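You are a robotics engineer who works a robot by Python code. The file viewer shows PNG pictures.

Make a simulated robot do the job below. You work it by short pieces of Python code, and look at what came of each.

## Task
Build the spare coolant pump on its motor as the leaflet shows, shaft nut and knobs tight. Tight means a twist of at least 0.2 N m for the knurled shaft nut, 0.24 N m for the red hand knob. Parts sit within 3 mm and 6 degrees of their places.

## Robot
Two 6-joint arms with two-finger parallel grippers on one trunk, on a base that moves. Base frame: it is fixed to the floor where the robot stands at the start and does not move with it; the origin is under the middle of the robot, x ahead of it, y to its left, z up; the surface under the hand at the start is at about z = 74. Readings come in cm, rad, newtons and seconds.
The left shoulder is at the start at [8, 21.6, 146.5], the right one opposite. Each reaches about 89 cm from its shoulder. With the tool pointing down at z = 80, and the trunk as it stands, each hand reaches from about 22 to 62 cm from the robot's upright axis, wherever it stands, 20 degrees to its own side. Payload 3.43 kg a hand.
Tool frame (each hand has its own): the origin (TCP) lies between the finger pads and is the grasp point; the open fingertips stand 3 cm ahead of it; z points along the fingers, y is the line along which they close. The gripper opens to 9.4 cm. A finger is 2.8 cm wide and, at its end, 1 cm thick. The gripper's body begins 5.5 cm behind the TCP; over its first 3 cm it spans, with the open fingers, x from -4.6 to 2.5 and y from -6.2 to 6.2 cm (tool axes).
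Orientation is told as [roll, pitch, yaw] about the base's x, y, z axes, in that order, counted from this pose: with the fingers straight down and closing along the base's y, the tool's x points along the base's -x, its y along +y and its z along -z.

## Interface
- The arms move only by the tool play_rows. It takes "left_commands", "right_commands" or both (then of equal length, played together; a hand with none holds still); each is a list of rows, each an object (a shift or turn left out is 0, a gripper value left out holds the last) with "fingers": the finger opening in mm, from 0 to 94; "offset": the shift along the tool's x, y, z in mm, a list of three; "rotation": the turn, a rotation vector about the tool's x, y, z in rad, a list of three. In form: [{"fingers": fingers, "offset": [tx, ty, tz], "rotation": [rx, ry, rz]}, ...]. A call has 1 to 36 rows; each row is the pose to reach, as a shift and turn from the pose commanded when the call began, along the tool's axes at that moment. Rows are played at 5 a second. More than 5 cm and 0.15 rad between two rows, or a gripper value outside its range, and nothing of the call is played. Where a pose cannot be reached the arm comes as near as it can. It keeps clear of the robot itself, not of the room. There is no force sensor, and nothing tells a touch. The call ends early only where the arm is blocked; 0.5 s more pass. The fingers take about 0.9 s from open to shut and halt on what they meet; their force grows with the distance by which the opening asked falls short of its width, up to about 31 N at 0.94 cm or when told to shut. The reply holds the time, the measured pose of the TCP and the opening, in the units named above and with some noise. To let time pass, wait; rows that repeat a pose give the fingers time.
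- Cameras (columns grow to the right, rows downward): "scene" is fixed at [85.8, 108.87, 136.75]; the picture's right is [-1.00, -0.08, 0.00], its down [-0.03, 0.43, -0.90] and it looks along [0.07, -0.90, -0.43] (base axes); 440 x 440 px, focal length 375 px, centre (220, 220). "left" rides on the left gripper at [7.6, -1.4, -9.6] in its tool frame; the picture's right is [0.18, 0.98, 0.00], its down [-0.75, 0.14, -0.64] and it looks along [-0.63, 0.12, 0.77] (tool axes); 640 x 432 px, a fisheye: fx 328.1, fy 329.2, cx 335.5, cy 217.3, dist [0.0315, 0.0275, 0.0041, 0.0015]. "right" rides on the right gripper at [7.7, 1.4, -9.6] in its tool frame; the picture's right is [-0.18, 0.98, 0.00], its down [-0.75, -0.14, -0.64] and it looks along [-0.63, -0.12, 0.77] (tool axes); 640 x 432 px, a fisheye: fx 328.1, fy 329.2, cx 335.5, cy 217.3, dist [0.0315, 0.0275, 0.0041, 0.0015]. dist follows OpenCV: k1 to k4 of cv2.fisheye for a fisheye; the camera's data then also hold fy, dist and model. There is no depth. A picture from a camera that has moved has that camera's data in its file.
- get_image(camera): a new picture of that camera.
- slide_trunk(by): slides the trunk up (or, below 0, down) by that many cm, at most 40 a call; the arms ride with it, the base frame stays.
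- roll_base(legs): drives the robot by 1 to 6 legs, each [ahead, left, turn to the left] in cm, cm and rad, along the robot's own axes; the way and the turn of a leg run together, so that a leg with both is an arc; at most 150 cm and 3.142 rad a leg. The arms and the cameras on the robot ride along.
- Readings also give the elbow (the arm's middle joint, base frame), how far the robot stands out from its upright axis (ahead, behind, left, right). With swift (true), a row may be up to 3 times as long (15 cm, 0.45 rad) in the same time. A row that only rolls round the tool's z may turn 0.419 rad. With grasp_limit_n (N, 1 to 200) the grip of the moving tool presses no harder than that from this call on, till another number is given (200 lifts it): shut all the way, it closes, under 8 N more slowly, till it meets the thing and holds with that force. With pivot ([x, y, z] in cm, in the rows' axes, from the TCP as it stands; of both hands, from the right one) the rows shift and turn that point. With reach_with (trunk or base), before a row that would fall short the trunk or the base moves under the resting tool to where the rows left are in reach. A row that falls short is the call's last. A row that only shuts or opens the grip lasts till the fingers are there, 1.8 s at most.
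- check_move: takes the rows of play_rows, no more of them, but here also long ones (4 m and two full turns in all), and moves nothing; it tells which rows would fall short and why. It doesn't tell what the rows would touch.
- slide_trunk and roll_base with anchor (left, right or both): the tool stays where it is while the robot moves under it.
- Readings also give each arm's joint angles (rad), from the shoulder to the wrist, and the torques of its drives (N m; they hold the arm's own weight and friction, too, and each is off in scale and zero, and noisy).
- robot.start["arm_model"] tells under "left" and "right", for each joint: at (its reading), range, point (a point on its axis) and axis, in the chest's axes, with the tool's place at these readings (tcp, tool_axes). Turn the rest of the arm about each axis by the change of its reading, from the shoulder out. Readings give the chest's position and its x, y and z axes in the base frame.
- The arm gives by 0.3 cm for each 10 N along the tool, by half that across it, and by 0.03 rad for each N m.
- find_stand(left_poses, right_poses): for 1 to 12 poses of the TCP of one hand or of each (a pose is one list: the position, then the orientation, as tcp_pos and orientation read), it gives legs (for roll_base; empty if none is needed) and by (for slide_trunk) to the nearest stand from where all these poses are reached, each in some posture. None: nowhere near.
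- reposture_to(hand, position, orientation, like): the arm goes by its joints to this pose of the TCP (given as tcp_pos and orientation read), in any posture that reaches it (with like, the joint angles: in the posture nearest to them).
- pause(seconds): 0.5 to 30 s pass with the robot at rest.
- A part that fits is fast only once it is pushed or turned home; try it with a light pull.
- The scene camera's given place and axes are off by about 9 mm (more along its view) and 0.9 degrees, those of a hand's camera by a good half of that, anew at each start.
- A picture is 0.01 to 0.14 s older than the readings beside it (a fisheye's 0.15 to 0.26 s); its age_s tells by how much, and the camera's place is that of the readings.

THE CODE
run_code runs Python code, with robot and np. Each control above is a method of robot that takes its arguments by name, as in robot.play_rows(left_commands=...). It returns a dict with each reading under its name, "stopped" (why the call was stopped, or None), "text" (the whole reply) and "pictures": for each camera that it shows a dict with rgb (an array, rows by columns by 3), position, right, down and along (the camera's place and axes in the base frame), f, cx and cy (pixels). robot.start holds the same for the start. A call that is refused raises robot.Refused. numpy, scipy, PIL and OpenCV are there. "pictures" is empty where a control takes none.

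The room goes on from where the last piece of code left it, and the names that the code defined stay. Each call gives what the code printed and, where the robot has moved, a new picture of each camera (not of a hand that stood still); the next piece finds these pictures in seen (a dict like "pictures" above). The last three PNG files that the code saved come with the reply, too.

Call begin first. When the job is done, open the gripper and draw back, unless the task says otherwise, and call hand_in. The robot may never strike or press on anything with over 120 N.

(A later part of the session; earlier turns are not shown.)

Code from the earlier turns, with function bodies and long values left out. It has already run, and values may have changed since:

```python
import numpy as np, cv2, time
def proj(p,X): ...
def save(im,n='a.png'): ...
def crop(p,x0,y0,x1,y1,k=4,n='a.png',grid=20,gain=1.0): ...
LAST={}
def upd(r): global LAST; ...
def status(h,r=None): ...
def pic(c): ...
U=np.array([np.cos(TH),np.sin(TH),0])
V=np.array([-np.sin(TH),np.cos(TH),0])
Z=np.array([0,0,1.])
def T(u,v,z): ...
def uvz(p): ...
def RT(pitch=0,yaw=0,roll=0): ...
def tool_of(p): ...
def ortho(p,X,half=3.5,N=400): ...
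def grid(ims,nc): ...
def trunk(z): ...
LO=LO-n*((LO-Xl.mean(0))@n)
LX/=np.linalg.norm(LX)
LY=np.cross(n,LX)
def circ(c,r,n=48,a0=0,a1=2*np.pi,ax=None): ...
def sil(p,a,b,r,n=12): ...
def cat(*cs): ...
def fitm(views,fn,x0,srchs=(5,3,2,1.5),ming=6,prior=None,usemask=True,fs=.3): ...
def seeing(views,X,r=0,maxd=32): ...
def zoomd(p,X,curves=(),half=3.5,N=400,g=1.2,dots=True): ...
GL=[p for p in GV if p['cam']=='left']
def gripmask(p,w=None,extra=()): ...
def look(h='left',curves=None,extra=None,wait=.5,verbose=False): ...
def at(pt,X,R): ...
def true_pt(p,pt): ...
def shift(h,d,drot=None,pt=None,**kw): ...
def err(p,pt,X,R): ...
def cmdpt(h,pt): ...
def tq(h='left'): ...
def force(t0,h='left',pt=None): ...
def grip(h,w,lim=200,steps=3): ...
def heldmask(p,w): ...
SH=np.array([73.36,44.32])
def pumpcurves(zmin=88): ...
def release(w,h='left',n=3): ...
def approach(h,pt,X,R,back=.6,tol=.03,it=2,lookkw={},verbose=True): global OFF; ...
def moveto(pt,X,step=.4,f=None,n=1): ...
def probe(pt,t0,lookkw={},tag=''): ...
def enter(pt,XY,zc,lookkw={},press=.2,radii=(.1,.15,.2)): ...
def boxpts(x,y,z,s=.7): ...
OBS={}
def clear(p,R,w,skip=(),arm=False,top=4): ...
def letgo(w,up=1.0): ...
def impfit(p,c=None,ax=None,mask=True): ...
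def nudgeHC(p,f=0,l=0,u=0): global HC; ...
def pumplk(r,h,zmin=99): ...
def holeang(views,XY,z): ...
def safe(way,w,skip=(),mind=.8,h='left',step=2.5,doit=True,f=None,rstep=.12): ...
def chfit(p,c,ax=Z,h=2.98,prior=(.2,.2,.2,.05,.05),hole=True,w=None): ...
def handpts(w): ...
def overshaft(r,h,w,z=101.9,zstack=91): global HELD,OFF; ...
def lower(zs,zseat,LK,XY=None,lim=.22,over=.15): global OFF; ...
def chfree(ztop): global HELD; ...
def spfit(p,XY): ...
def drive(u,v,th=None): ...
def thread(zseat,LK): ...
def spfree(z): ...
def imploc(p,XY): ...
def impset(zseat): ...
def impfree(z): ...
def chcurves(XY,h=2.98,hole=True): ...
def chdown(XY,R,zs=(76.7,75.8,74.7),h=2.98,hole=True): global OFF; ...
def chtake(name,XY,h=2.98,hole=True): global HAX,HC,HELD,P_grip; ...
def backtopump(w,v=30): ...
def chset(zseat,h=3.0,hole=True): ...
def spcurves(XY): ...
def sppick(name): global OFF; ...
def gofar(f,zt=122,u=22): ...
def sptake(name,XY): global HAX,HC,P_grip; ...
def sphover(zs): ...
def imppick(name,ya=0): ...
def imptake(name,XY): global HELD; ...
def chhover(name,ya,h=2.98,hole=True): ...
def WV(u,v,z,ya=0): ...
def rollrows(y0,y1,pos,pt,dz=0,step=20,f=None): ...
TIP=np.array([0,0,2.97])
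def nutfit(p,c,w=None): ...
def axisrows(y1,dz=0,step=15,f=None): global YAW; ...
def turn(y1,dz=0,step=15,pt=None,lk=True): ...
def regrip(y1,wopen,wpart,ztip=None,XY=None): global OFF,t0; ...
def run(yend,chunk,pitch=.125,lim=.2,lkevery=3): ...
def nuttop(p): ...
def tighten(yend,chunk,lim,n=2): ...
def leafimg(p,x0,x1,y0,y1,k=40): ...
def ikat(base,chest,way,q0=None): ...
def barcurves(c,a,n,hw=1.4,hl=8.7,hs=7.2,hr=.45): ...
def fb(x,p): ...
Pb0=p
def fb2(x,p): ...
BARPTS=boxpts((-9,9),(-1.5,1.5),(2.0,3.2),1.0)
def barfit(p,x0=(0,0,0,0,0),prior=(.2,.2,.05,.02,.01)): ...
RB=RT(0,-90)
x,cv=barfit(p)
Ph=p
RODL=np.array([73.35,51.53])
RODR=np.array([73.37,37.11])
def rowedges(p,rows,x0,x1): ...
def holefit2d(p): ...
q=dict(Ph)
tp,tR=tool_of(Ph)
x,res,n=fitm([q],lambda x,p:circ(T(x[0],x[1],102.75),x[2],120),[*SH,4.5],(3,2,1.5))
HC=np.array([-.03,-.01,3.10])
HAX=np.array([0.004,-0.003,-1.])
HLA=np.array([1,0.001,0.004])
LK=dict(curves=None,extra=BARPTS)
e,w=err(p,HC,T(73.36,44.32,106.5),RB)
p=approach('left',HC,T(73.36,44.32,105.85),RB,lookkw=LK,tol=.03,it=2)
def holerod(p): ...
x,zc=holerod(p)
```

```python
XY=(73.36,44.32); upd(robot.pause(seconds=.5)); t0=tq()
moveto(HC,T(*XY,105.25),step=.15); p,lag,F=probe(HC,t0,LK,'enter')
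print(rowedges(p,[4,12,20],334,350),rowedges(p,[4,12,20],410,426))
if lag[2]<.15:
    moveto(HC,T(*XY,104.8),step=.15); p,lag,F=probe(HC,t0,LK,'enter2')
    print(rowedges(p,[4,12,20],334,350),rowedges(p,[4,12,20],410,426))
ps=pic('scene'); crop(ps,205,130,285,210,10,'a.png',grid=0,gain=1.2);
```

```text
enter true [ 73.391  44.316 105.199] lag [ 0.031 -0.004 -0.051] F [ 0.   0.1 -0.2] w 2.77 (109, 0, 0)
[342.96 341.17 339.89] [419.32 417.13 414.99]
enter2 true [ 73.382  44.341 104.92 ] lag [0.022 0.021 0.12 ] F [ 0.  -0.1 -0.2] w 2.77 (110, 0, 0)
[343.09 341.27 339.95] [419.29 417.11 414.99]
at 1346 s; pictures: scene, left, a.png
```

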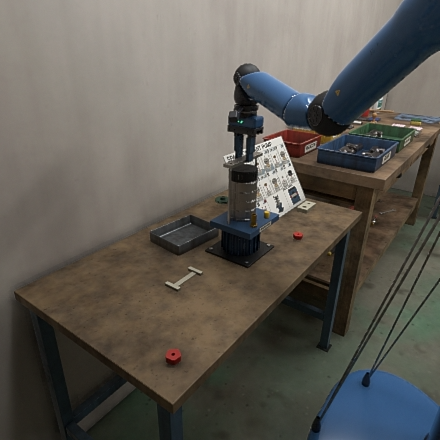

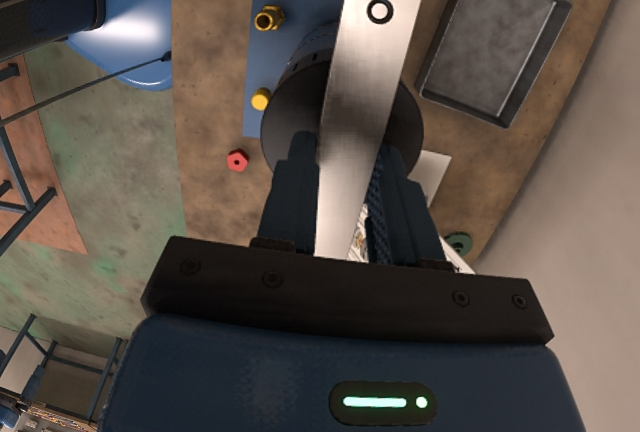

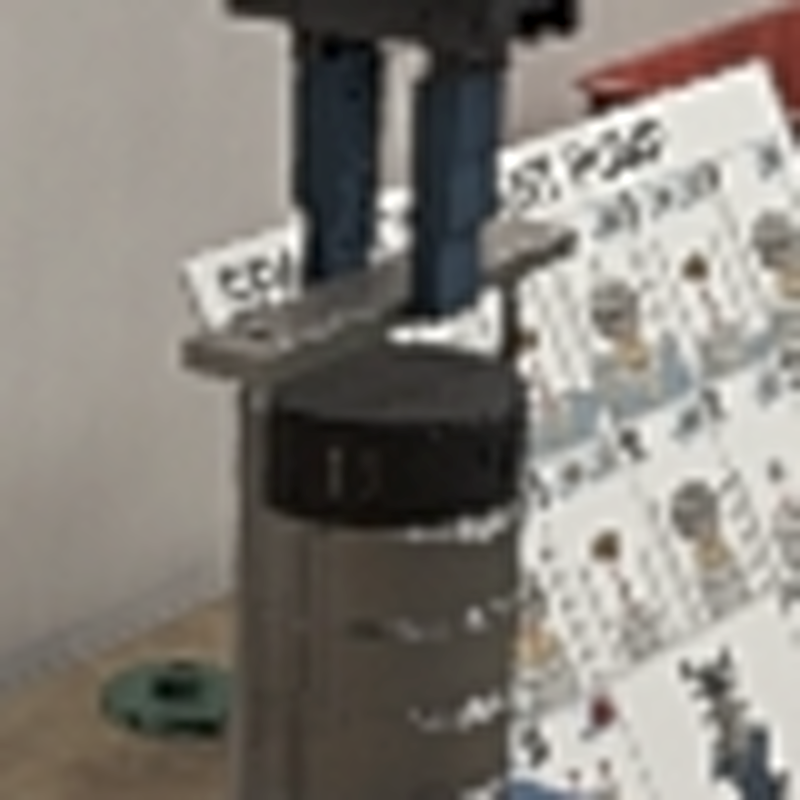

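```python
for z in (104.2,103.5,103.0,102.62):
    moveto(HC,T(*XY,z),step=.25); p,lag,F=probe(HC,t0,LK,'z%.2f'%z)
    print(rowedges(p,[4,12,20],334,350),rowedges(p,[4,12,20],410,426))
    if F[2]>3 or lag[2]>.25: break
```

```text
z104.20 true [ 73.27   44.306 104.188] lag [-0.09  -0.014 -0.012] F [ 0.   0.1 -0.4] w 2.77 (109, 0, 0)
[343.   341.22 339.89] [419.29 417.1  414.99]
z103.50 true [ 73.371  44.291 103.516] lag [ 0.011 -0.029  0.016] F [ 0.1  0.1 -0. ] w 2.77 (109, 0, 0)
[343.13 341.29 339.96] [419.34 417.13 414.98]
z103.00 true [ 73.344  44.35  103.021] lag [-0.016  0.03   0.021] F [-0.1 -0.1 -0. ] w 2.77 (109, 0, 0)
[343.18 341.32 339.94] [419.33 417.09 414.94]
z102.62 true [ 73.323  44.286 102.79 ] lag [-0.037 -0.034  0.17 ] F [-0.5  0.9  5.6] w 2.77 (108, 0, 0)
[343.16 341.35 339.95] [419.33 417.09 414.91]
at 1351 s; pictures: scene, left
```

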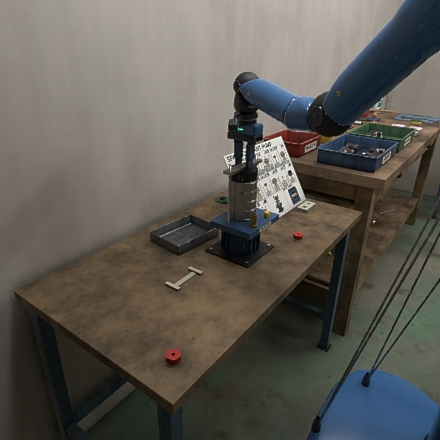

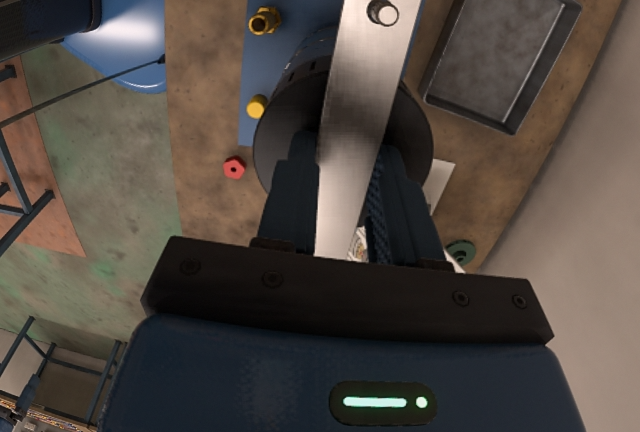

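```python
release(50); HELD=None
shift('left',Z*4.5,step=1.0)
OBS['barfit']=('box',(71.9,35.5,102.8),(74.8,53.15,103.8))
RVW=[]; RVW.append(look(verbose=True))
safe([WV(73.36,44.32,107.3,-45)],5.0); RVW.append(look(verbose=True))
safe([WV(73.36,44.32,107.3,0)],5.0); RVW.append(look(verbose=True))
safe([WV(73.36,44.32,107.3,60)],5.0); RVW.append(look(verbose=True))
x,res,n=fitm(RVW,lambda x,p:barcurves(T(*x[:3]),V*np.cos(x[3])-U*np.sin(x[3])+Z*x[4],Z,1.39,8.78,7.2,.46),[73.36,44.32,103.8,0,0]); print('bar',x.round(3),res,n)
cv=barcurves(T(*x[:3]),V*np.cos(x[3])-U*np.sin(x[3])+Z*x[4],Z,1.39,8.78,7.2,.46)
save(grid([zoomd(p,T(*SH,103.8),[cv,circ(T(*RODL,105.5),.32,12),circ(T(*RODR,105.5),.32,12)],10,620,1.2) for p in RVW],2),'a.png')
```

```text
loc (108, 12, 0) d [-0.007 -0.044 -0.012] [-0.996 -0.861  0.87 ] sd [0.029 0.039 0.023] res 0.1079793893328258
  clearance (3.4, 'barfit', 'tip', 0) of 8 ik 0.0 min|j6| 1.89 every row is in reach
loc (205, 7, 0) d [0.019 0.04  0.049] [-1.399 -0.057  2.09 ] sd [0.023 0.025 0.011] res 0.09862718878979848
  clearance (3.4, 'rodL', 'tip', 2) of 8 ik 0.0 min|j6| 1.9 every row is in reach
loc (153, 331, 0) d [-0.043 -0.123  0.027] [-0.765 -0.599  0.66 ] sd [0.012 0.014 0.005] res 0.07950000780111566
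  clearance (3.4, 'rodL', 'tip', 2) of 11 ik 0.0 min|j6| 1.9 every row is in reach
loc (111, 0, 0) d [-0.06   0.001 -0.046] [0.669 0.483 1.775] sd [0.039 0.033 0.034] res 0.0765675258128482
bar [ 73.319  44.27  103.782  -0.001   0.007] 0.3935695486293443 435
at 1362 s; pictures: scene, left, a.png
```

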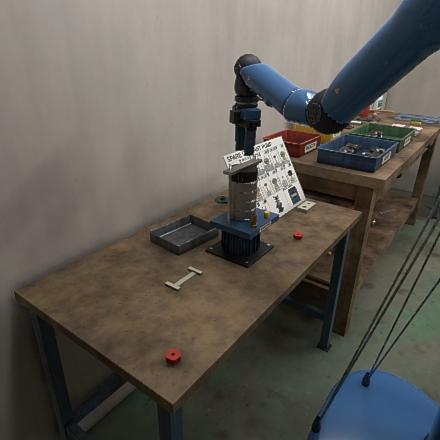

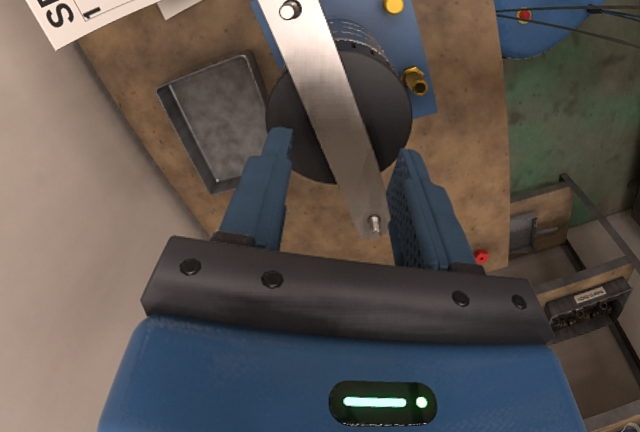

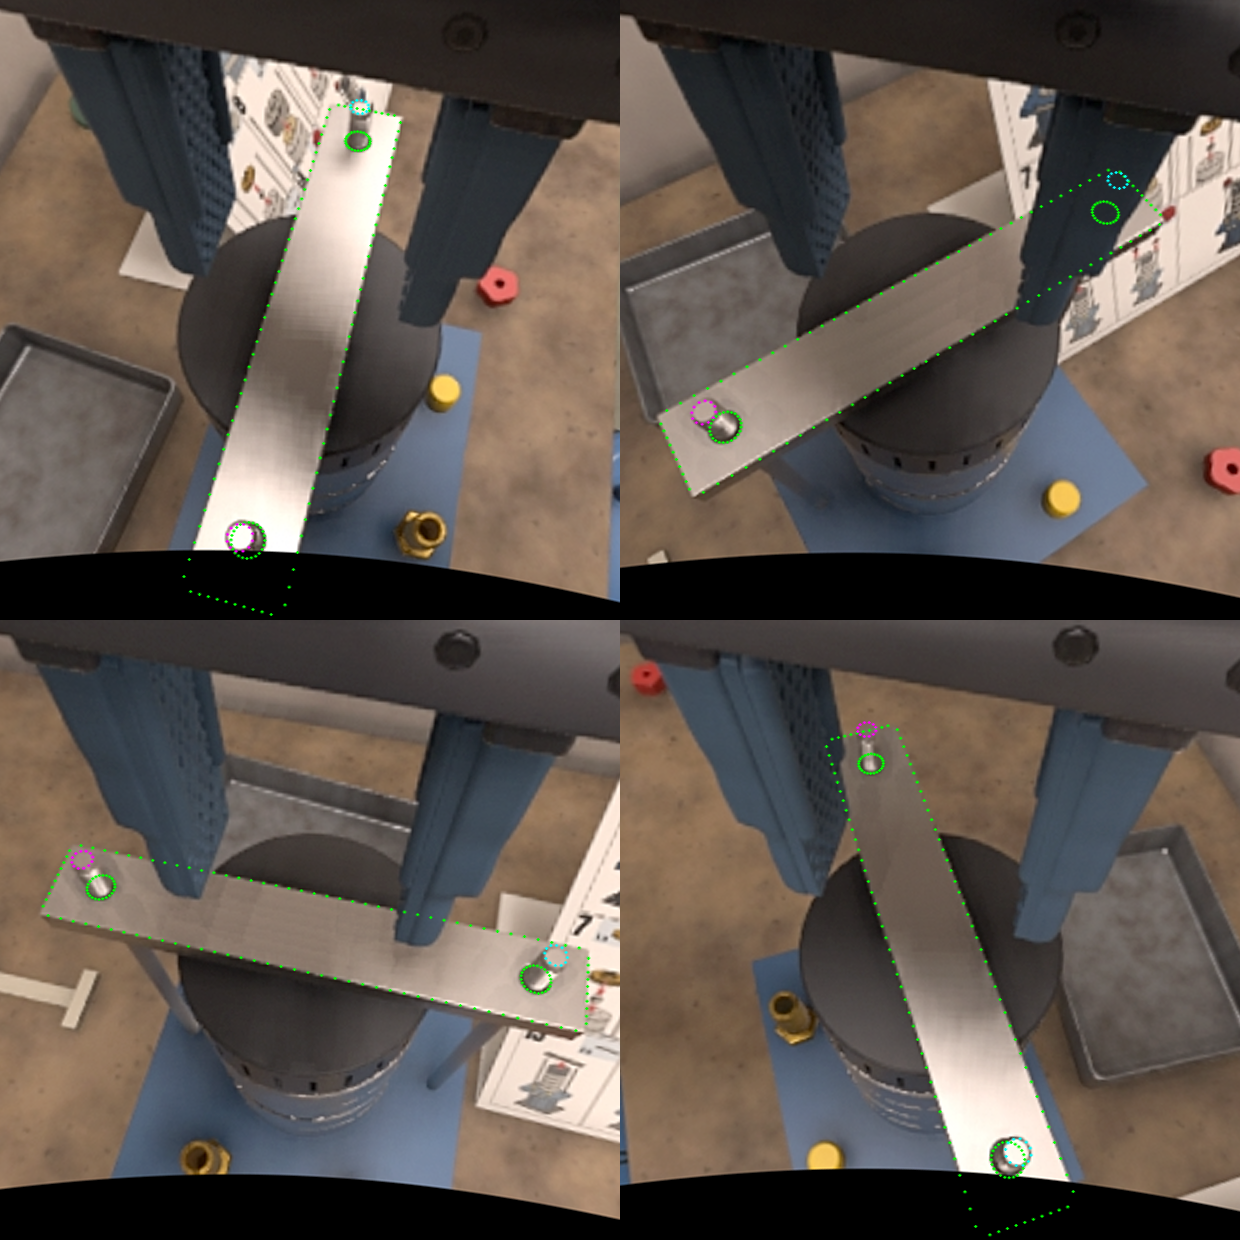

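```python
for nm,R_ in (('L',RODL),('R',RODR)):
    vv=seeing(RVW,T(*R_,105.5),.5); vv=[p for p in RVW if p['mask'][tuple(np.clip(proj(p,T(*R_,105.5)[None])[0][::-1].astype(int),0,[431,639]))]>0]
    x,res,n=fitm(vv,lambda x,p:circ(T(*x[:3]),x[3],30),[*R_,105.5,.32],(2,1.5,1)); print(nm,len(vv),x.round(3),round(res,2),n)
K1=(61.261,25.257); K2=(57.788,94.122)
for o in ikat((13,44),150.3,[WV(*K1,107.3,0),WV(*K1,100,0)]): print(o)
for o in ikat((13,44),133,[WV(*K1,83,0),WV(*K1,74.5,0),WV(*K2,74.5,0),WV(*K2,90,0)]): print(o)
for ya in (-40,0,40):
    print(ya,[clear(*WV(*K1,z,ya),6,skip=('knob1',),top=2) for z in (100,90,83,74.5)])
print(uvz(LO),uvz(LO+LX*42),uvz(LO+LY*30.5),uvz(LO+LX*42+LY*30.5))
```

```text
L 4 [ 73.352  51.493 105.477   0.286] 0.27 93
R 3 [ 73.317  37.125 105.462   0.294] 0.15 90
(array([-0.78,  0.68,  0.  ,  1.21,  0.  , -1.89,  0.79]), np.float64(0.0))
(array([-0.78,  0.65,  0.  ,  1.02,  0.  , -1.68,  0.79]), np.float64(0.0))
(array([-0.78,  0.65,  0.  ,  1.03,  0.  , -1.69,  0.79]), np.float64(0.0))
(array([-0.78,  0.72,  0.  ,  0.64,  0.  , -1.36,  0.79]), np.float64(0.0))
(array([ 0.66,  0.31,  0.  ,  1.32,  0.  , -1.63, -0.66]), np.float64(0.0))
(array([ 0.66,  0.36,  0.  ,  1.72,  0.  , -2.01, -0.66]), np.float64(1.75))
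-40 [[(9.6, 'barfit', 'body'), (10.6, 'rodR', 'body')], [(7.1, 'plate', 'tip'), (8.4, 'barfit', 'body')], [(5.7, 'plate', 'finger'), (8.7, 'plug', 'body')], [(3.7, 'plate', 'body'), (6.6, 'mbase', 'finger')]]
0 [[(9.7, 'barfit', 'body'), (10.4, 'rodR', 'body')], [(7.1, 'plate', 'tip'), (8.0, 'barfit', 'body')], [(5.7, 'plate', 'finger'), (8.7, 'plug', 'body')], [(3.8, 'plate', 'body'), (6.5, 'mbase', 'finger')]]
40 [[(11.5, 'barfit', 'body'), (12.5, 'rodR', 'body')], [(8.3, 'plate', 'tip'), (10.1, 'barfit', 'body')], [(7.2, 'plate', 'body'), (9.2, 'barfit', 'wrist')], [(4.3, 'plate', 'body'), (8.0, 'mbase', 'tip')]]
[74.568 32.04  73.633] [73.717 -9.951 73.633] [ 89.794  31.732 100.059] [ 88.943 -10.26  100.059]
at 1362 s; pictures: none, as the robot has not moved
```

```python
RODL=np.array([73.353,51.51]); RODR=np.array([73.345,37.115])
safe([WV(72,40,108,0),WV(*K1,107.3,0),WV(*K1,100,0)],6.0,f=60)
trunk(134)
KV=[]; KV.append(look(verbose=True))
safe([WV(*K1,79,40)],6.0); KV.append(look(verbose=True))
safe([WV(K1[0]+2.5,K1[1],77.5,0)],6.0); KV.append(look(verbose=True))
save(grid([ortho(p,T(*K1,76),3,500) for p in KV]+[zoomd(p,T(*K1,75.2),[],3,500,1.2) for p in KV],3),'a.png')
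```

```text
clearance (2.1, 'rodR', 'tip', 5) of 38 ik 0.0 min|j6| 1.67 every row is in reach
base (array([ 13.01 ,  44.131, 134.13 ]), np.float64(-0.5540200200477227))
loc (235, 104, 0) d [-0.051 -0.195  0.044] [-0.962  1.482  0.592] sd [0.006 0.005 0.005] res 0.09192026386577368
  clearance (3.2, 'knob1', 'tip', 7) of 8 ik 0.0 min|j6| 1.51 every row is in reach
loc (99, 39, 0) d [-0.028 -0.031  0.008] [ 1.497  0.776 -0.531] sd [0.009 0.008 0.008] res 0.173020479221357
  clearance (2.0, 'knob1', 'tip', 6) of 7 ik 0.0 min|j6| 1.34 every row is in reach
loc (98, 41, 0) d [ 0.006 -0.11   0.036] [-0.891  0.332 -0.481] sd [0.007 0.007 0.006] res 0.10813095771857206
at 1374 s; pictures: scene, right, left, a.png
```

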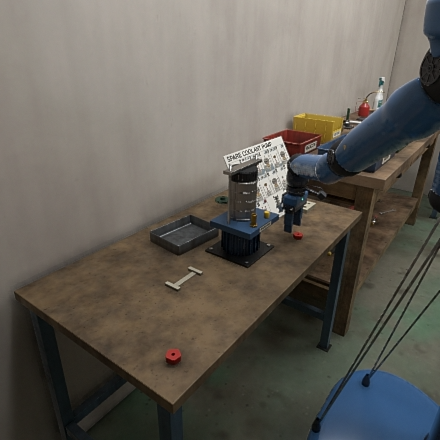

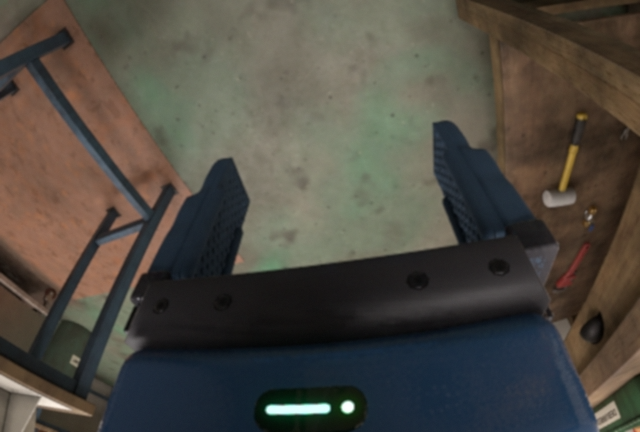

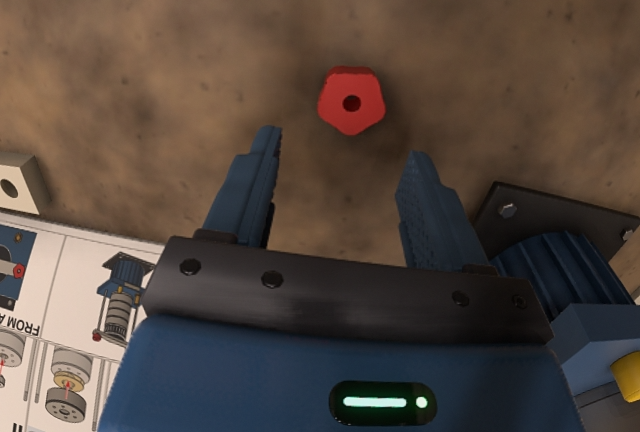

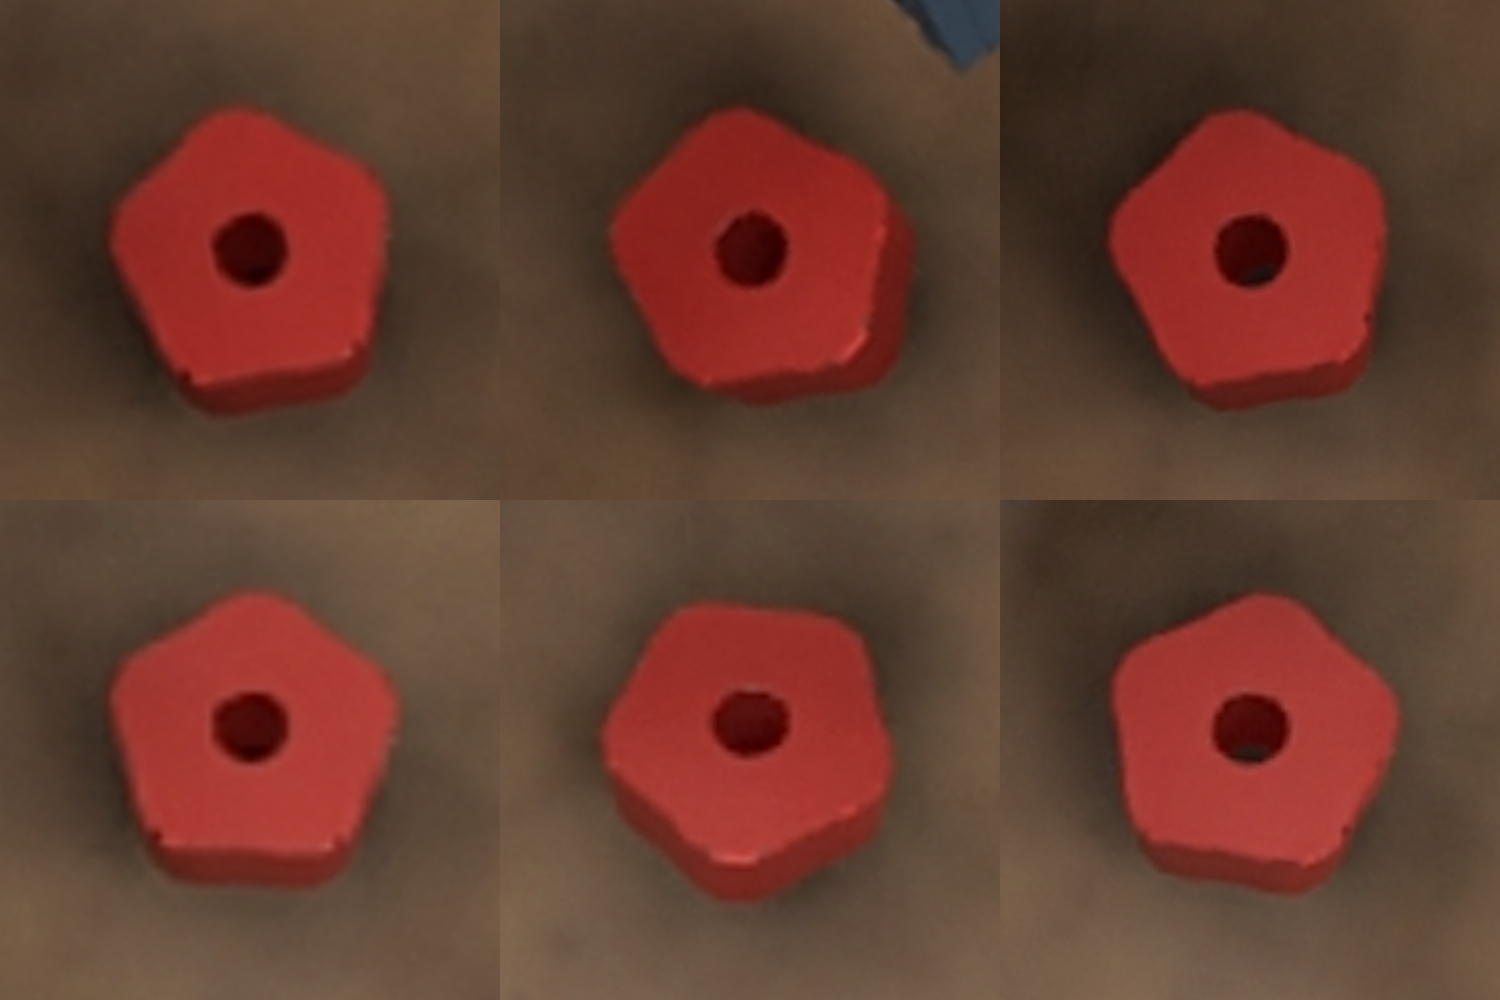

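```python
def knobc(c,th,r0=1.6,am=.11,rb=.44,n=90,ax=None,e1=None):
    a=np.linspace(0,2*np.pi,n,endpoint=False); r=r0+am*np.cos(5*(a-th)); dr=-5*am*np.sin(5*(a-th))
    E1,E2=(U,V) if e1 is None else (e1,np.cross(ax,e1))
    er=np.cos(a)[:,None]*E1+np.sin(a)[:,None]*E2; et=-np.sin(a)[:,None]*E1+np.cos(a)[:,None]*E2
    t=er*dr[:,None]+et*r[:,None]; t/=np.linalg.norm(t,axis=1)[:,None]
    return cat((c+er*r[:,None],t),circ(c,rb,30,ax=ax))
x,res,n=fitm(KV,lambda x,p:knobc(T(*x[:3]),*x[3:7]),[*K1,76,np.radians(8),1.6,.11,.44],(3,2,1.5)); print(x.round(3),np.degrees(x[3]),res,n); XK1=x
vv=seeing(GL,T(*K1,75),2,40); print(len(vv))
cvs=[knobc(T(*x[:3]),*x[3:7]),knobc(T(*x[:2],74.8),*x[3:7],n=60),circ(T(*x[:2],74.03),.9,24)]
vv=sorted(vv+seeing(GL,T(*K2,75),2,1),key=lambda p:(p['position'][2]-75)/np.linalg.norm(p['position']-T(*K1,75)))
save(grid([zoomd(p,T(*K1,75.2),cvs,2.6,500,1.3) for p in KV+vv[:3]],3),'a.png')
```

```text
[61.256 25.24  75.978  0.158  1.602  0.109  0.437] 9.06852550778586 0.17679922670471482 360
10
at 1374 s; pictures: a.png
```

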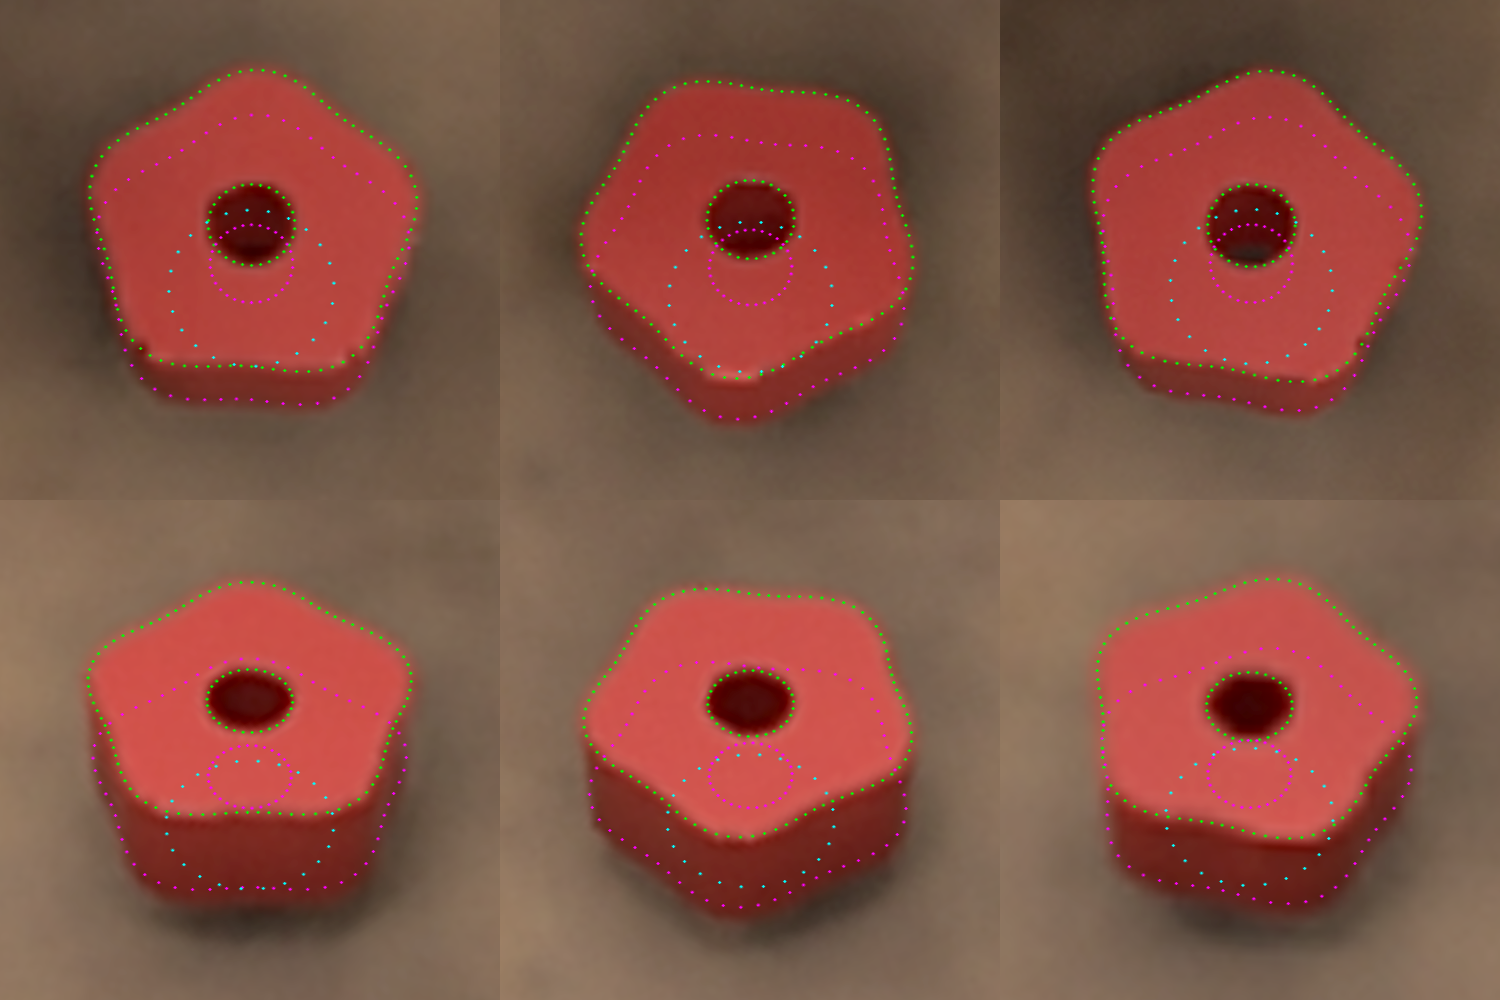

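```python
def knobin(p,prior=(.2,.2,.03,.3)):
    """knob pose in the tool frame from the hand picture"""
    tp,tR=tool_of(p); q=dict(p); q['mask']=heldmask(p,LAST['left_gripper_width'])
    def fn(x,_): return knobc(tp+tR@(HC+HAX*1.96+np.array(x[:3])),x[3],ax=tR@HAX,e1=tR[:,1]-(tR@HAX)*(HAX[1]))
    x,res,n=fitm([q],fn,[0,0,0,KTH],(4,3,2,1.5),prior=prior); print('  knobin d',x[:3].round(3),'lobe',np.degrees(x[3]).round(1),round(res,2),n); return x,fn(x,None)
def knobtake(name,XK):
    global HC,HAX,KTH,t0,Pk
    th=np.degrees(XK[3]); ya=(th-90+36)%72-36; R=RT(0,ya); print('yaw',ya)
    pt=np.array([0,-.095,2.97]); XY=XK[:2]
    safe([(at(pt,T(*XY,77.2),R),R)],6.0,f=50)
    p=look(); e,w=err(p,pt,T(*XY,77.2),R); print(uvz(e),uvz(w)*1000,p['npts']); assert np.linalg.norm(e)<.5
    shift('left',e-Z*2.0,step=.6); p=look(); e,w=err(p,pt,T(*XY,75.2),R)
    shift('left',e-Z*.65,step=.3)
    p=approach('left',pt,T(*XY,74.55),R,tol=.04,it=2)
    t0=tq(); grip('left',33); p=look(); Pk=p; tp,tR=tool_of(p)
    HC=tR.T@(T(*XY,74.03)-tp); HAX=tR.T@Z; KTH=0; print('HC',HC,HAX.round(4),'F',force(t0,pt=TIP))
    x,cv=knobin(p); a=zoomd(p,T(*XY,75.5),[cv],3,600,1.3)
    shift('left',Z*3,step=.6); OBS.pop(name,None); p=look(); x,cv=knobin(p)
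    save(np.hstack([a,zoomd(p,true_pt(p,HC)+Z*1.5,[cv],3,600,1.3)]),'a.png'); return ya,x
YAW,xk=knobtake('knob1',XK1)
```

```text
yaw -8.931474492214136
  clearance (1.5, 'knob1', 'tip', 2) of 3 ik 0.0 min|j6| 1.38 every row is in reach
[0.043 0.034 0.039] [5.935 0.558 2.703] (105, 59, 0)
  appr [-0.022  0.014 -0.025] [5.897 0.75  2.649] (72, 36, 0)
width 3.43
HC [-0.019 -0.144  3.462] [-0.001 -0.005 -1.   ] F [ 0.207  0.007 -0.643]
  knobin d [-0.022  0.124  0.014] lobe 0.7 0.41 106
  knobin d [-0.229  0.203  0.267] lobe 1.3 0.3 108
at 1382 s; pictures: scene, left, a.png
```

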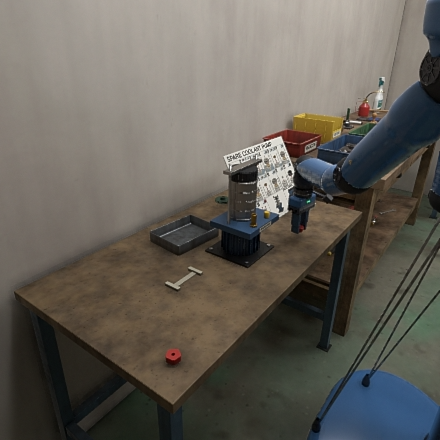

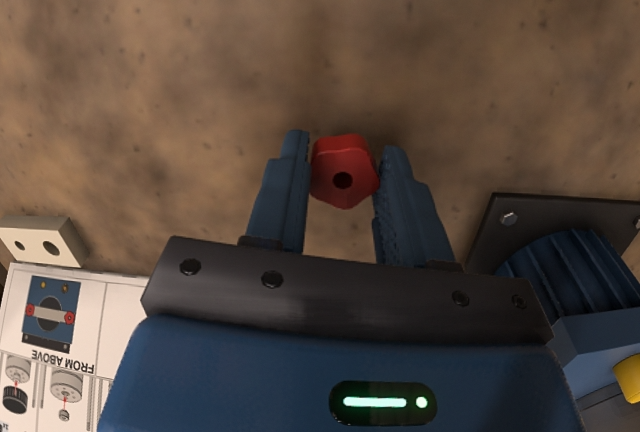

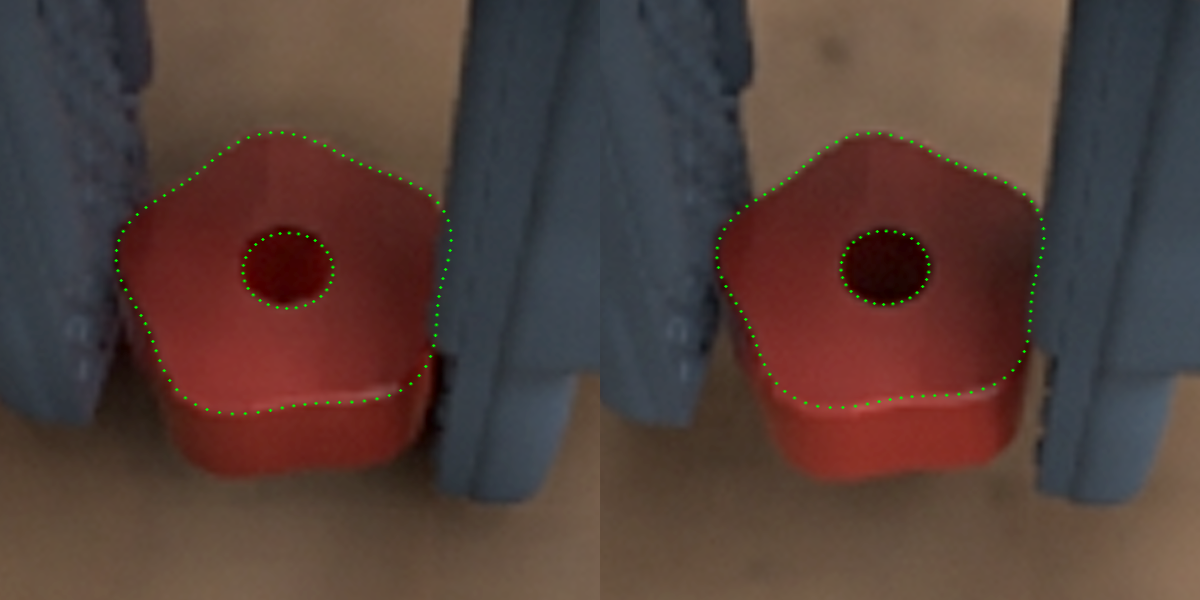

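```python
def borein(p,show=True):
    tp,tR=tool_of(p); q=dict(p); q['mask']=heldmask(p,LAST['left_gripper_width'])
    fn=lambda x,_: circ(tp+tR@(HC+HAX*1.95+np.array([x[0],x[1],0])),x[2],40,ax=tR@HAX)
    x,res,n=fitm([q],fn,[0,0,.437],(4,3,2,1.5),ming=3); print('  bore d',x.round(3),round(res,2),n); return x,fn(x,None)
HC[1]=0
x1,c1=borein(Pk); p=look(); x2,c2=borein(p)
for q in (Pk,p): knobin(q,prior=(.2,.2,.0005,.3))
save(np.hstack([zoomd(Pk,true_pt(Pk,HC)+Z*1.9,[c1],1.2,500,1.6),zoomd(p,true_pt(p,HC)+Z*1.9,[c2],1.2,500,1.6)]),'a.png')
```

```text
bore d [-0.08   0.013  0.455] 0.08 40
  bore d [-0.079  0.013  0.452] 0.1 40
  knobin d [-0.013 -0.021 -0.   ] lobe 0.6 0.43 107
  knobin d [-0.017 -0.004 -0.   ] lobe 0.7 0.44 106
at 1383 s; pictures: scene, a.png
```

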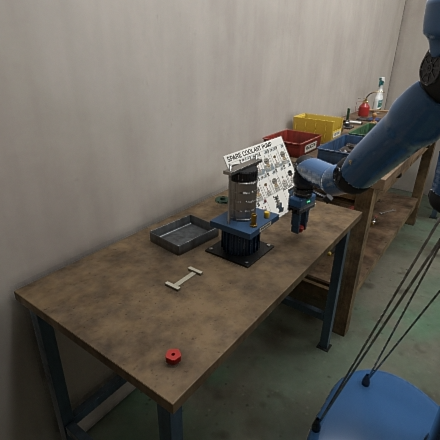

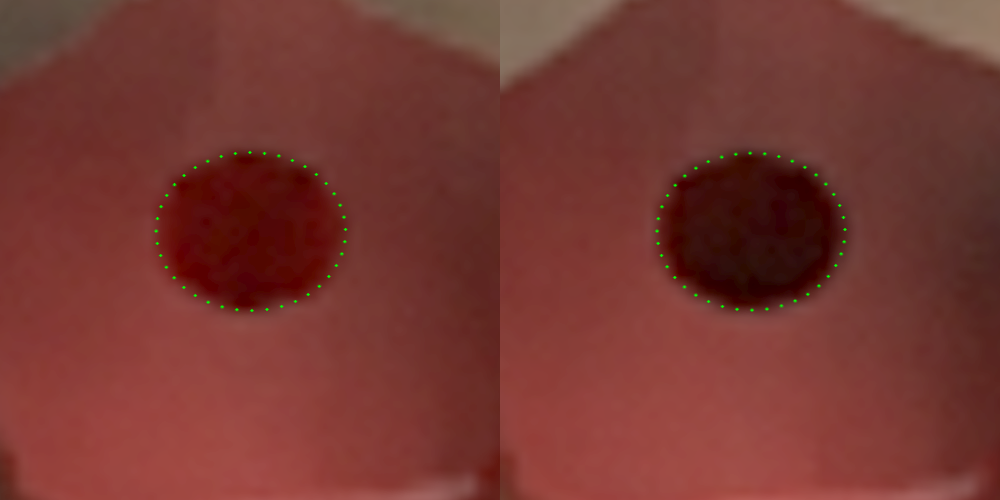

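```python
HC=np.array([-.06,0,3.46]); HELD=(1.75,2.0); RV=RT(0,0)
safe([(at(HC,T(*K1,91.5),RV),RV)],3.4); YAW=0
trunk(150.3); print(uvz(cmdpt('left',HC)))
safe([(at(HC,T(*K1,107.6),RV),RV),(at(HC,T(*RODR,107.6),RV),RV)],3.4,step=1.5)
KPTS=boxpts((-1.9,1.9),(-1.8,1.8),(1.4,3.5),1.0); LK=dict(extra=KPTS)
p=look(verbose=True,**LK); borein(p); e,w=err(p,HC,T(*RODR,107.6),RV); print(uvz(e),uvz(w)*1000)
shift('left',e-Z*1.1,step=.5); p=look(**LK); e,w=err(p,HC,T(*RODR,106.5),RV); shift('left',e-Z*.6,step=.3)
p=approach('left',HC,T(*RODR,105.9),RV,lookkw=LK,tol=.03,it=3)
BARX=np.array([73.319,44.27,103.782,-.001,.007])
def barnow(): return barcurves(T(*BARX[:3]),V*np.cos(BARX[3])-U*np.sin(BARX[3])+Z*BARX[4],Z,1.39,8.78,7.2,.46)
save(zoomd(p,T(*RODR,105.5),[barnow(),sil(p,T(*RODR,103.8),T(*RODR,105.4),.39,8),circ(true_pt(p,HC),.45,16)],4,800,1.3),'a.png')
```

```text
clearance (4.0, 'plate', 'body', 0) of 15 ik 0.0 min|j6| 1.49 every row is in reach
base (array([ 12.874,  44.047, 150.31 ]), np.float64(-0.5540200200477227))
[ 61.17   25.225 107.63 ]
  clearance (2.0, 'rodR', 'held', 15) of 18 ik 0.0 min|j6| 1.83 every row is in reach
loc (57, 448, 0) d [-0.142 -0.007  0.075] [-0.261  1.173 -0.492] sd [0.013 0.01  0.006] res 0.06930964099549897
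  bore d [-0.015  0.011  0.44 ] 0.15 40
[-0.064  0.039 -0.105] [0.65  1.212 1.176]
  appr [-0.02  -0.039  0.047] [0.893 1.213 0.962] (64, 431, 0)
  appr [-0.058  0.008 -0.016] [0.661 1.504 0.755] (60, 431, 0)
  appr [0.064 0.036 0.023] [0.749 1.273 0.988] (61, 432, 0)
  appr [-0.09  -0.007 -0.033] [0.744 1.2   0.896] (62, 435, 0)
at 1399 s; pictures: scene, right, left, a.png
```

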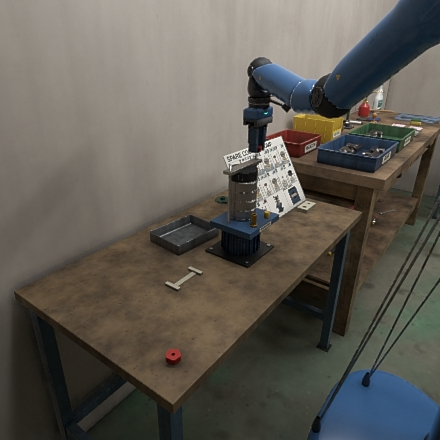

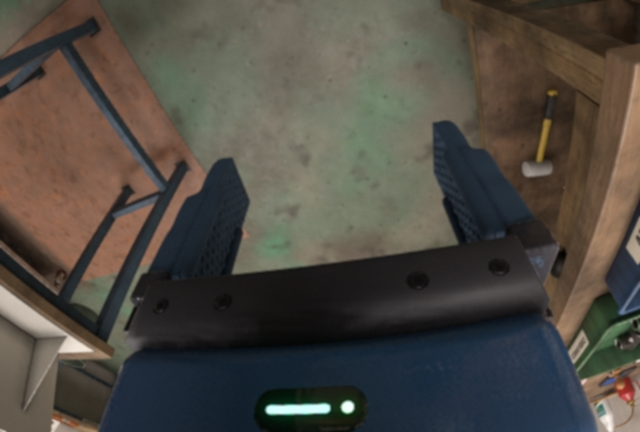

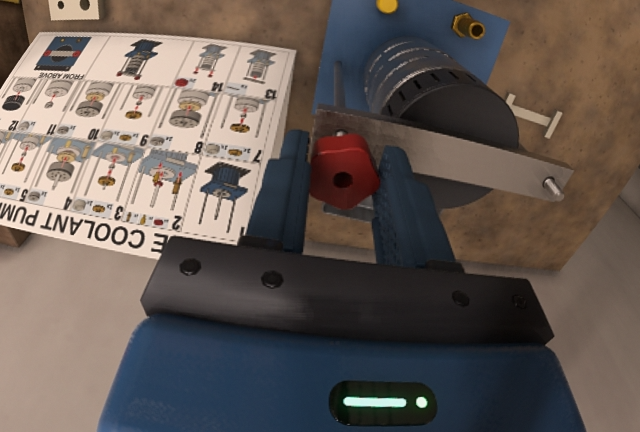

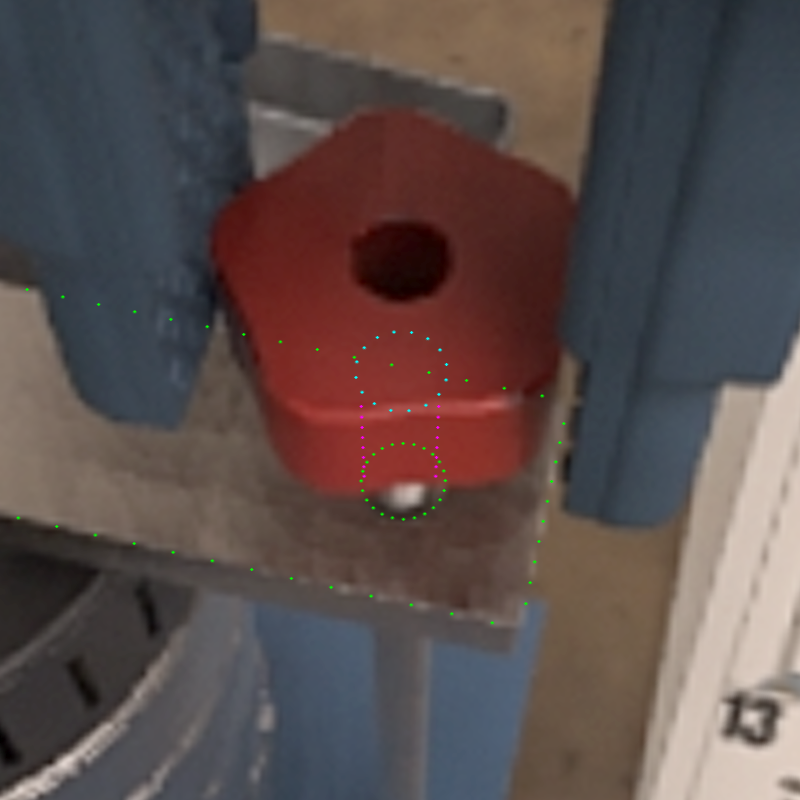

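```python
XY=RODR
p,okk,t0=enter(HC,XY,105.45,LK,press=.25); print(okk)
if okk:
    for z in (104.95,104.7,104.45,104.2):
        moveto(HC,T(*XY,z),step=.15); p,lag,F=probe(HC,t0,LK,'z%.2f'%z)
        if F[2]>2.5 or lag[2]>.2: break
borein(p)
save(zoomd(p,T(*RODR,105.5),[barnow(),circ(true_pt(p,HC),.45,16)],4,800,1.3),'a.png')
```

```text
touch true [ 73.33   37.158 105.246] lag [-0.015  0.043  0.046] F [-0.2  0.1  0.8] w 3.43 (64, 426, 0)
True
z104.95 true [ 73.359  37.139 104.998] lag [0.014 0.024 0.048] F [-0.3  0.2  0.7] w 3.43 (60, 425, 0)
z104.70 true [ 73.384  37.121 104.743] lag [0.039 0.006 0.043] F [-0.2  0.1  0.5] w 3.43 (61, 423, 0)
z104.45 true [ 73.355  37.174 104.453] lag [0.01  0.059 0.003] F [-0.2 -0.2  0.4] w 3.43 (66, 421, 0)
z104.20 true [ 73.333  37.116 104.262] lag [-0.012  0.001  0.062] F [-1.5 -0.1  2.3] w 3.43 (67, 415, 0)
  bore d [0.005 0.004 0.433] 0.14 40
at 1406 s; pictures: scene, left, a.png
```

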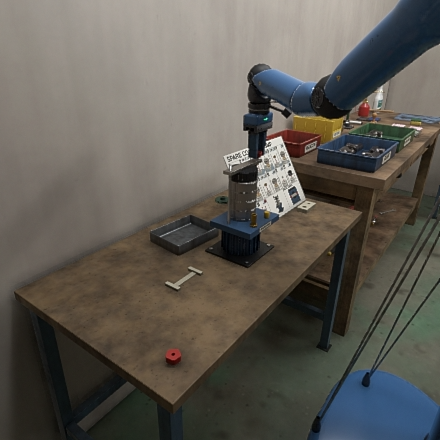

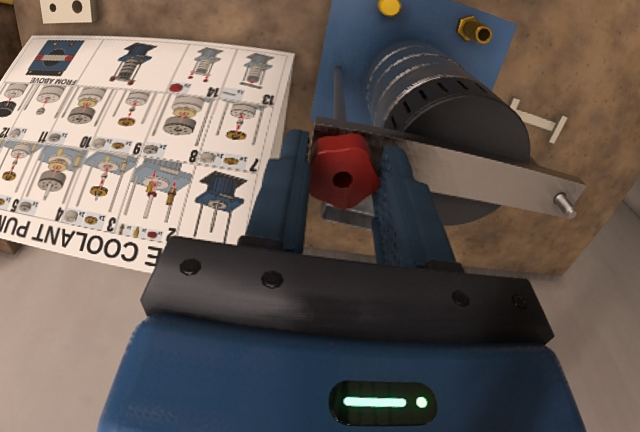

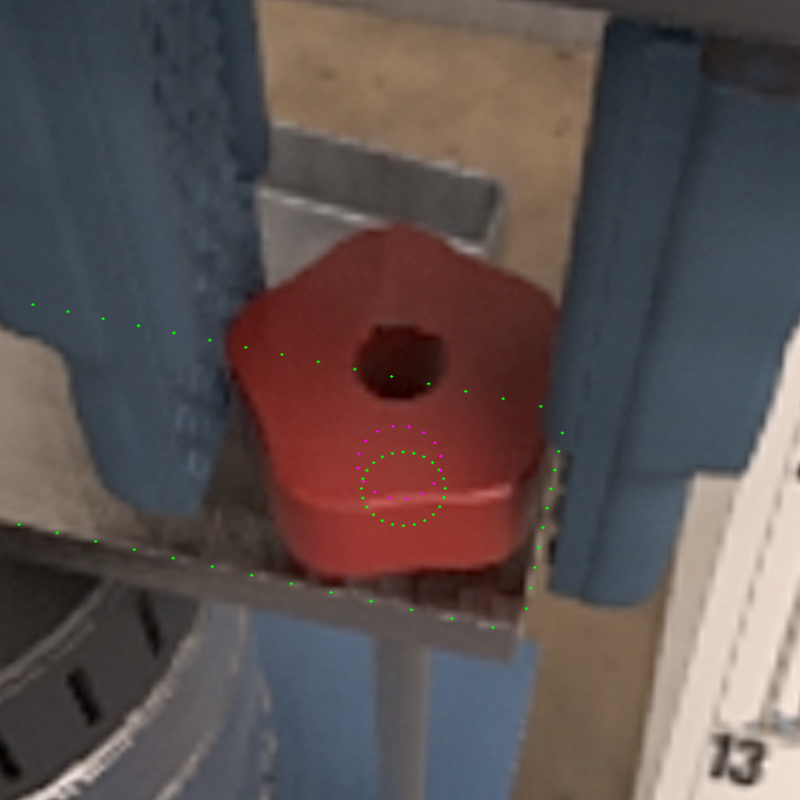

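```python
moveto(HC,T(*XY,104.1),step=.15); p,lag,F=probe(HC,t0,LK,'press')
YAW=0; print('tq7',tq()[-1])
print(run(-190,48,pitch=.125,lim=.2,lkevery=1))
```

```text
press true [ 73.331  37.111 104.261] lag [-0.014 -0.004  0.161] F [ 0.4 -1.   3.7] w 3.43 (67, 415, 0)
tq7 -0.01
yaw -48 tq7 -0.08 -0.08 w 3.43 j7 -0.340 true [ 73.302  37.147 104.246] cmdz 104.08 F [ 0.5 -1.1  4.3] (200, 35, 0)
yaw -96 tq7 -0.09 -0.06 w 3.43 j7 -1.178 true [ 73.313  37.12  104.191] cmdz 104.07 F [-0.6  0.5  6.1] (126, 16, 0)
yaw -144 tq7 -0.06 -0.09 w 3.43 j7 -2.018 true [ 73.39   37.08  104.161] cmdz 104.05 F [-0.3 -0.1  4.1] (41, 173, 0)
yaw -190 tq7 -0.08 -0.05 w 3.43 j7 -2.824 true [ 73.36   37.008 104.229] cmdz 104.03 F [ 0.6 -1.1  5.9] (214, 0, 0)
True
at 1413 s; pictures: scene, left
```

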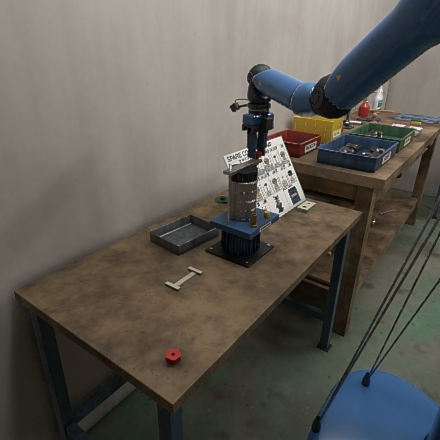

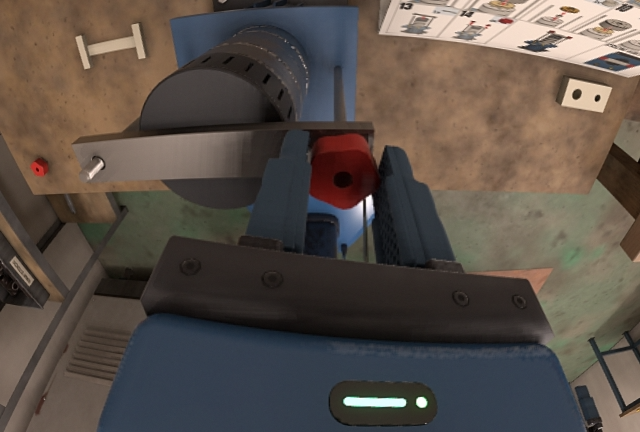

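```python
HELD=None; HC=np.array([0,0,3.46])
regrip(134,48,34,104.68,RODR); print(YAW)
print(run(-190,54,pitch=.125,lim=.2,lkevery=1))
```

```text
regrip err [0.015 0.054 0.169] (226, 0, 0) tq7 -0.13
  now [ 73.341  37.099 104.707]
width 3.3
134
yaw 80 tq7 -0.09 -0.05 w 3.30 j7 1.892 true [ 73.329  37.115 104.189] cmdz 104.20 F [-0.9  0.5 -1.5] (71, 0, 0)
yaw 26 tq7 -0.08 0.00 w 3.30 j7 0.948 true [ 73.364  37.139 104.175] cmdz 104.18 F [ 1.5 -2.2  1. ] (109, 247, 0)
yaw -28 tq7 -0.08 -0.09 w 3.30 j7 0.007 true [ 73.389  37.079 104.128] cmdz 104.16 F [ 2.2 -3.8  1. ] (152, 178, 0)
yaw -82 tq7 -0.09 -0.11 w 3.30 j7 -0.934 true [ 73.365  37.07  104.174] cmdz 104.14 F [ 1.1 -5.   0.5] (160, 2, 0)
yaw -136 tq7 -0.12 -0.06 w 3.29 j7 -1.878 true [ 73.305  37.012 103.99 ] cmdz 104.12 F [-0.8 -2.8  1.3] (31, 185, 0)
yaw -190 tq7 -0.11 -0.06 w 3.29 j7 -2.824 true [ 73.269  37.024 104.121] cmdz 104.10 F [-2.5 -1.4  1.4] (214, 0, 0)
True
at 1432 s; pictures: scene
```

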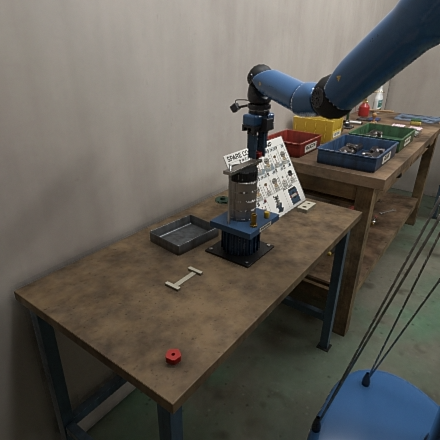

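```python
regrip(110,48,34,104.56,RODR)
print(run(-190,50,pitch=.125,lim=.2,lkevery=2))
p=look(**LK); save(zoomd(p,T(*RODR,104.5),[barnow()],4,800,1.4),'a.png')
```

```text
regrip err [ 0.051 -0.026  0.025] (157, 0, 0) tq7 -0.07
width 3.42
yaw 60 tq7 -0.10 -0.11 w 3.42 j7 1.539
yaw 10 tq7 -0.12 -0.07 w 3.42 j7 0.667 true [ 73.337  37.125 104.097] cmdz 104.01 F [ 1.  -1.5  3.4] (86, 404, 0)
yaw -40 tq7 -0.06 -0.07 w 3.42 j7 -0.204
yaw -90 tq7 -0.11 -0.10 w 3.42 j7 -1.080 true [ 73.356  37.089 104.084] cmdz 103.98 F [-0.4 -2.8  3.3] (130, 2, 0)
yaw -140 tq7 -0.07 -0.10 w 3.42 j7 -1.948
yaw -190 tq7 -0.13 -0.09 w 3.42 j7 -2.822 true [ 73.307  37.042 104.056] cmdz 103.94 F [-0.3 -2.6  3.3] (212, 0, 0)
True
at 1450 s; pictures: scene, a.png
```

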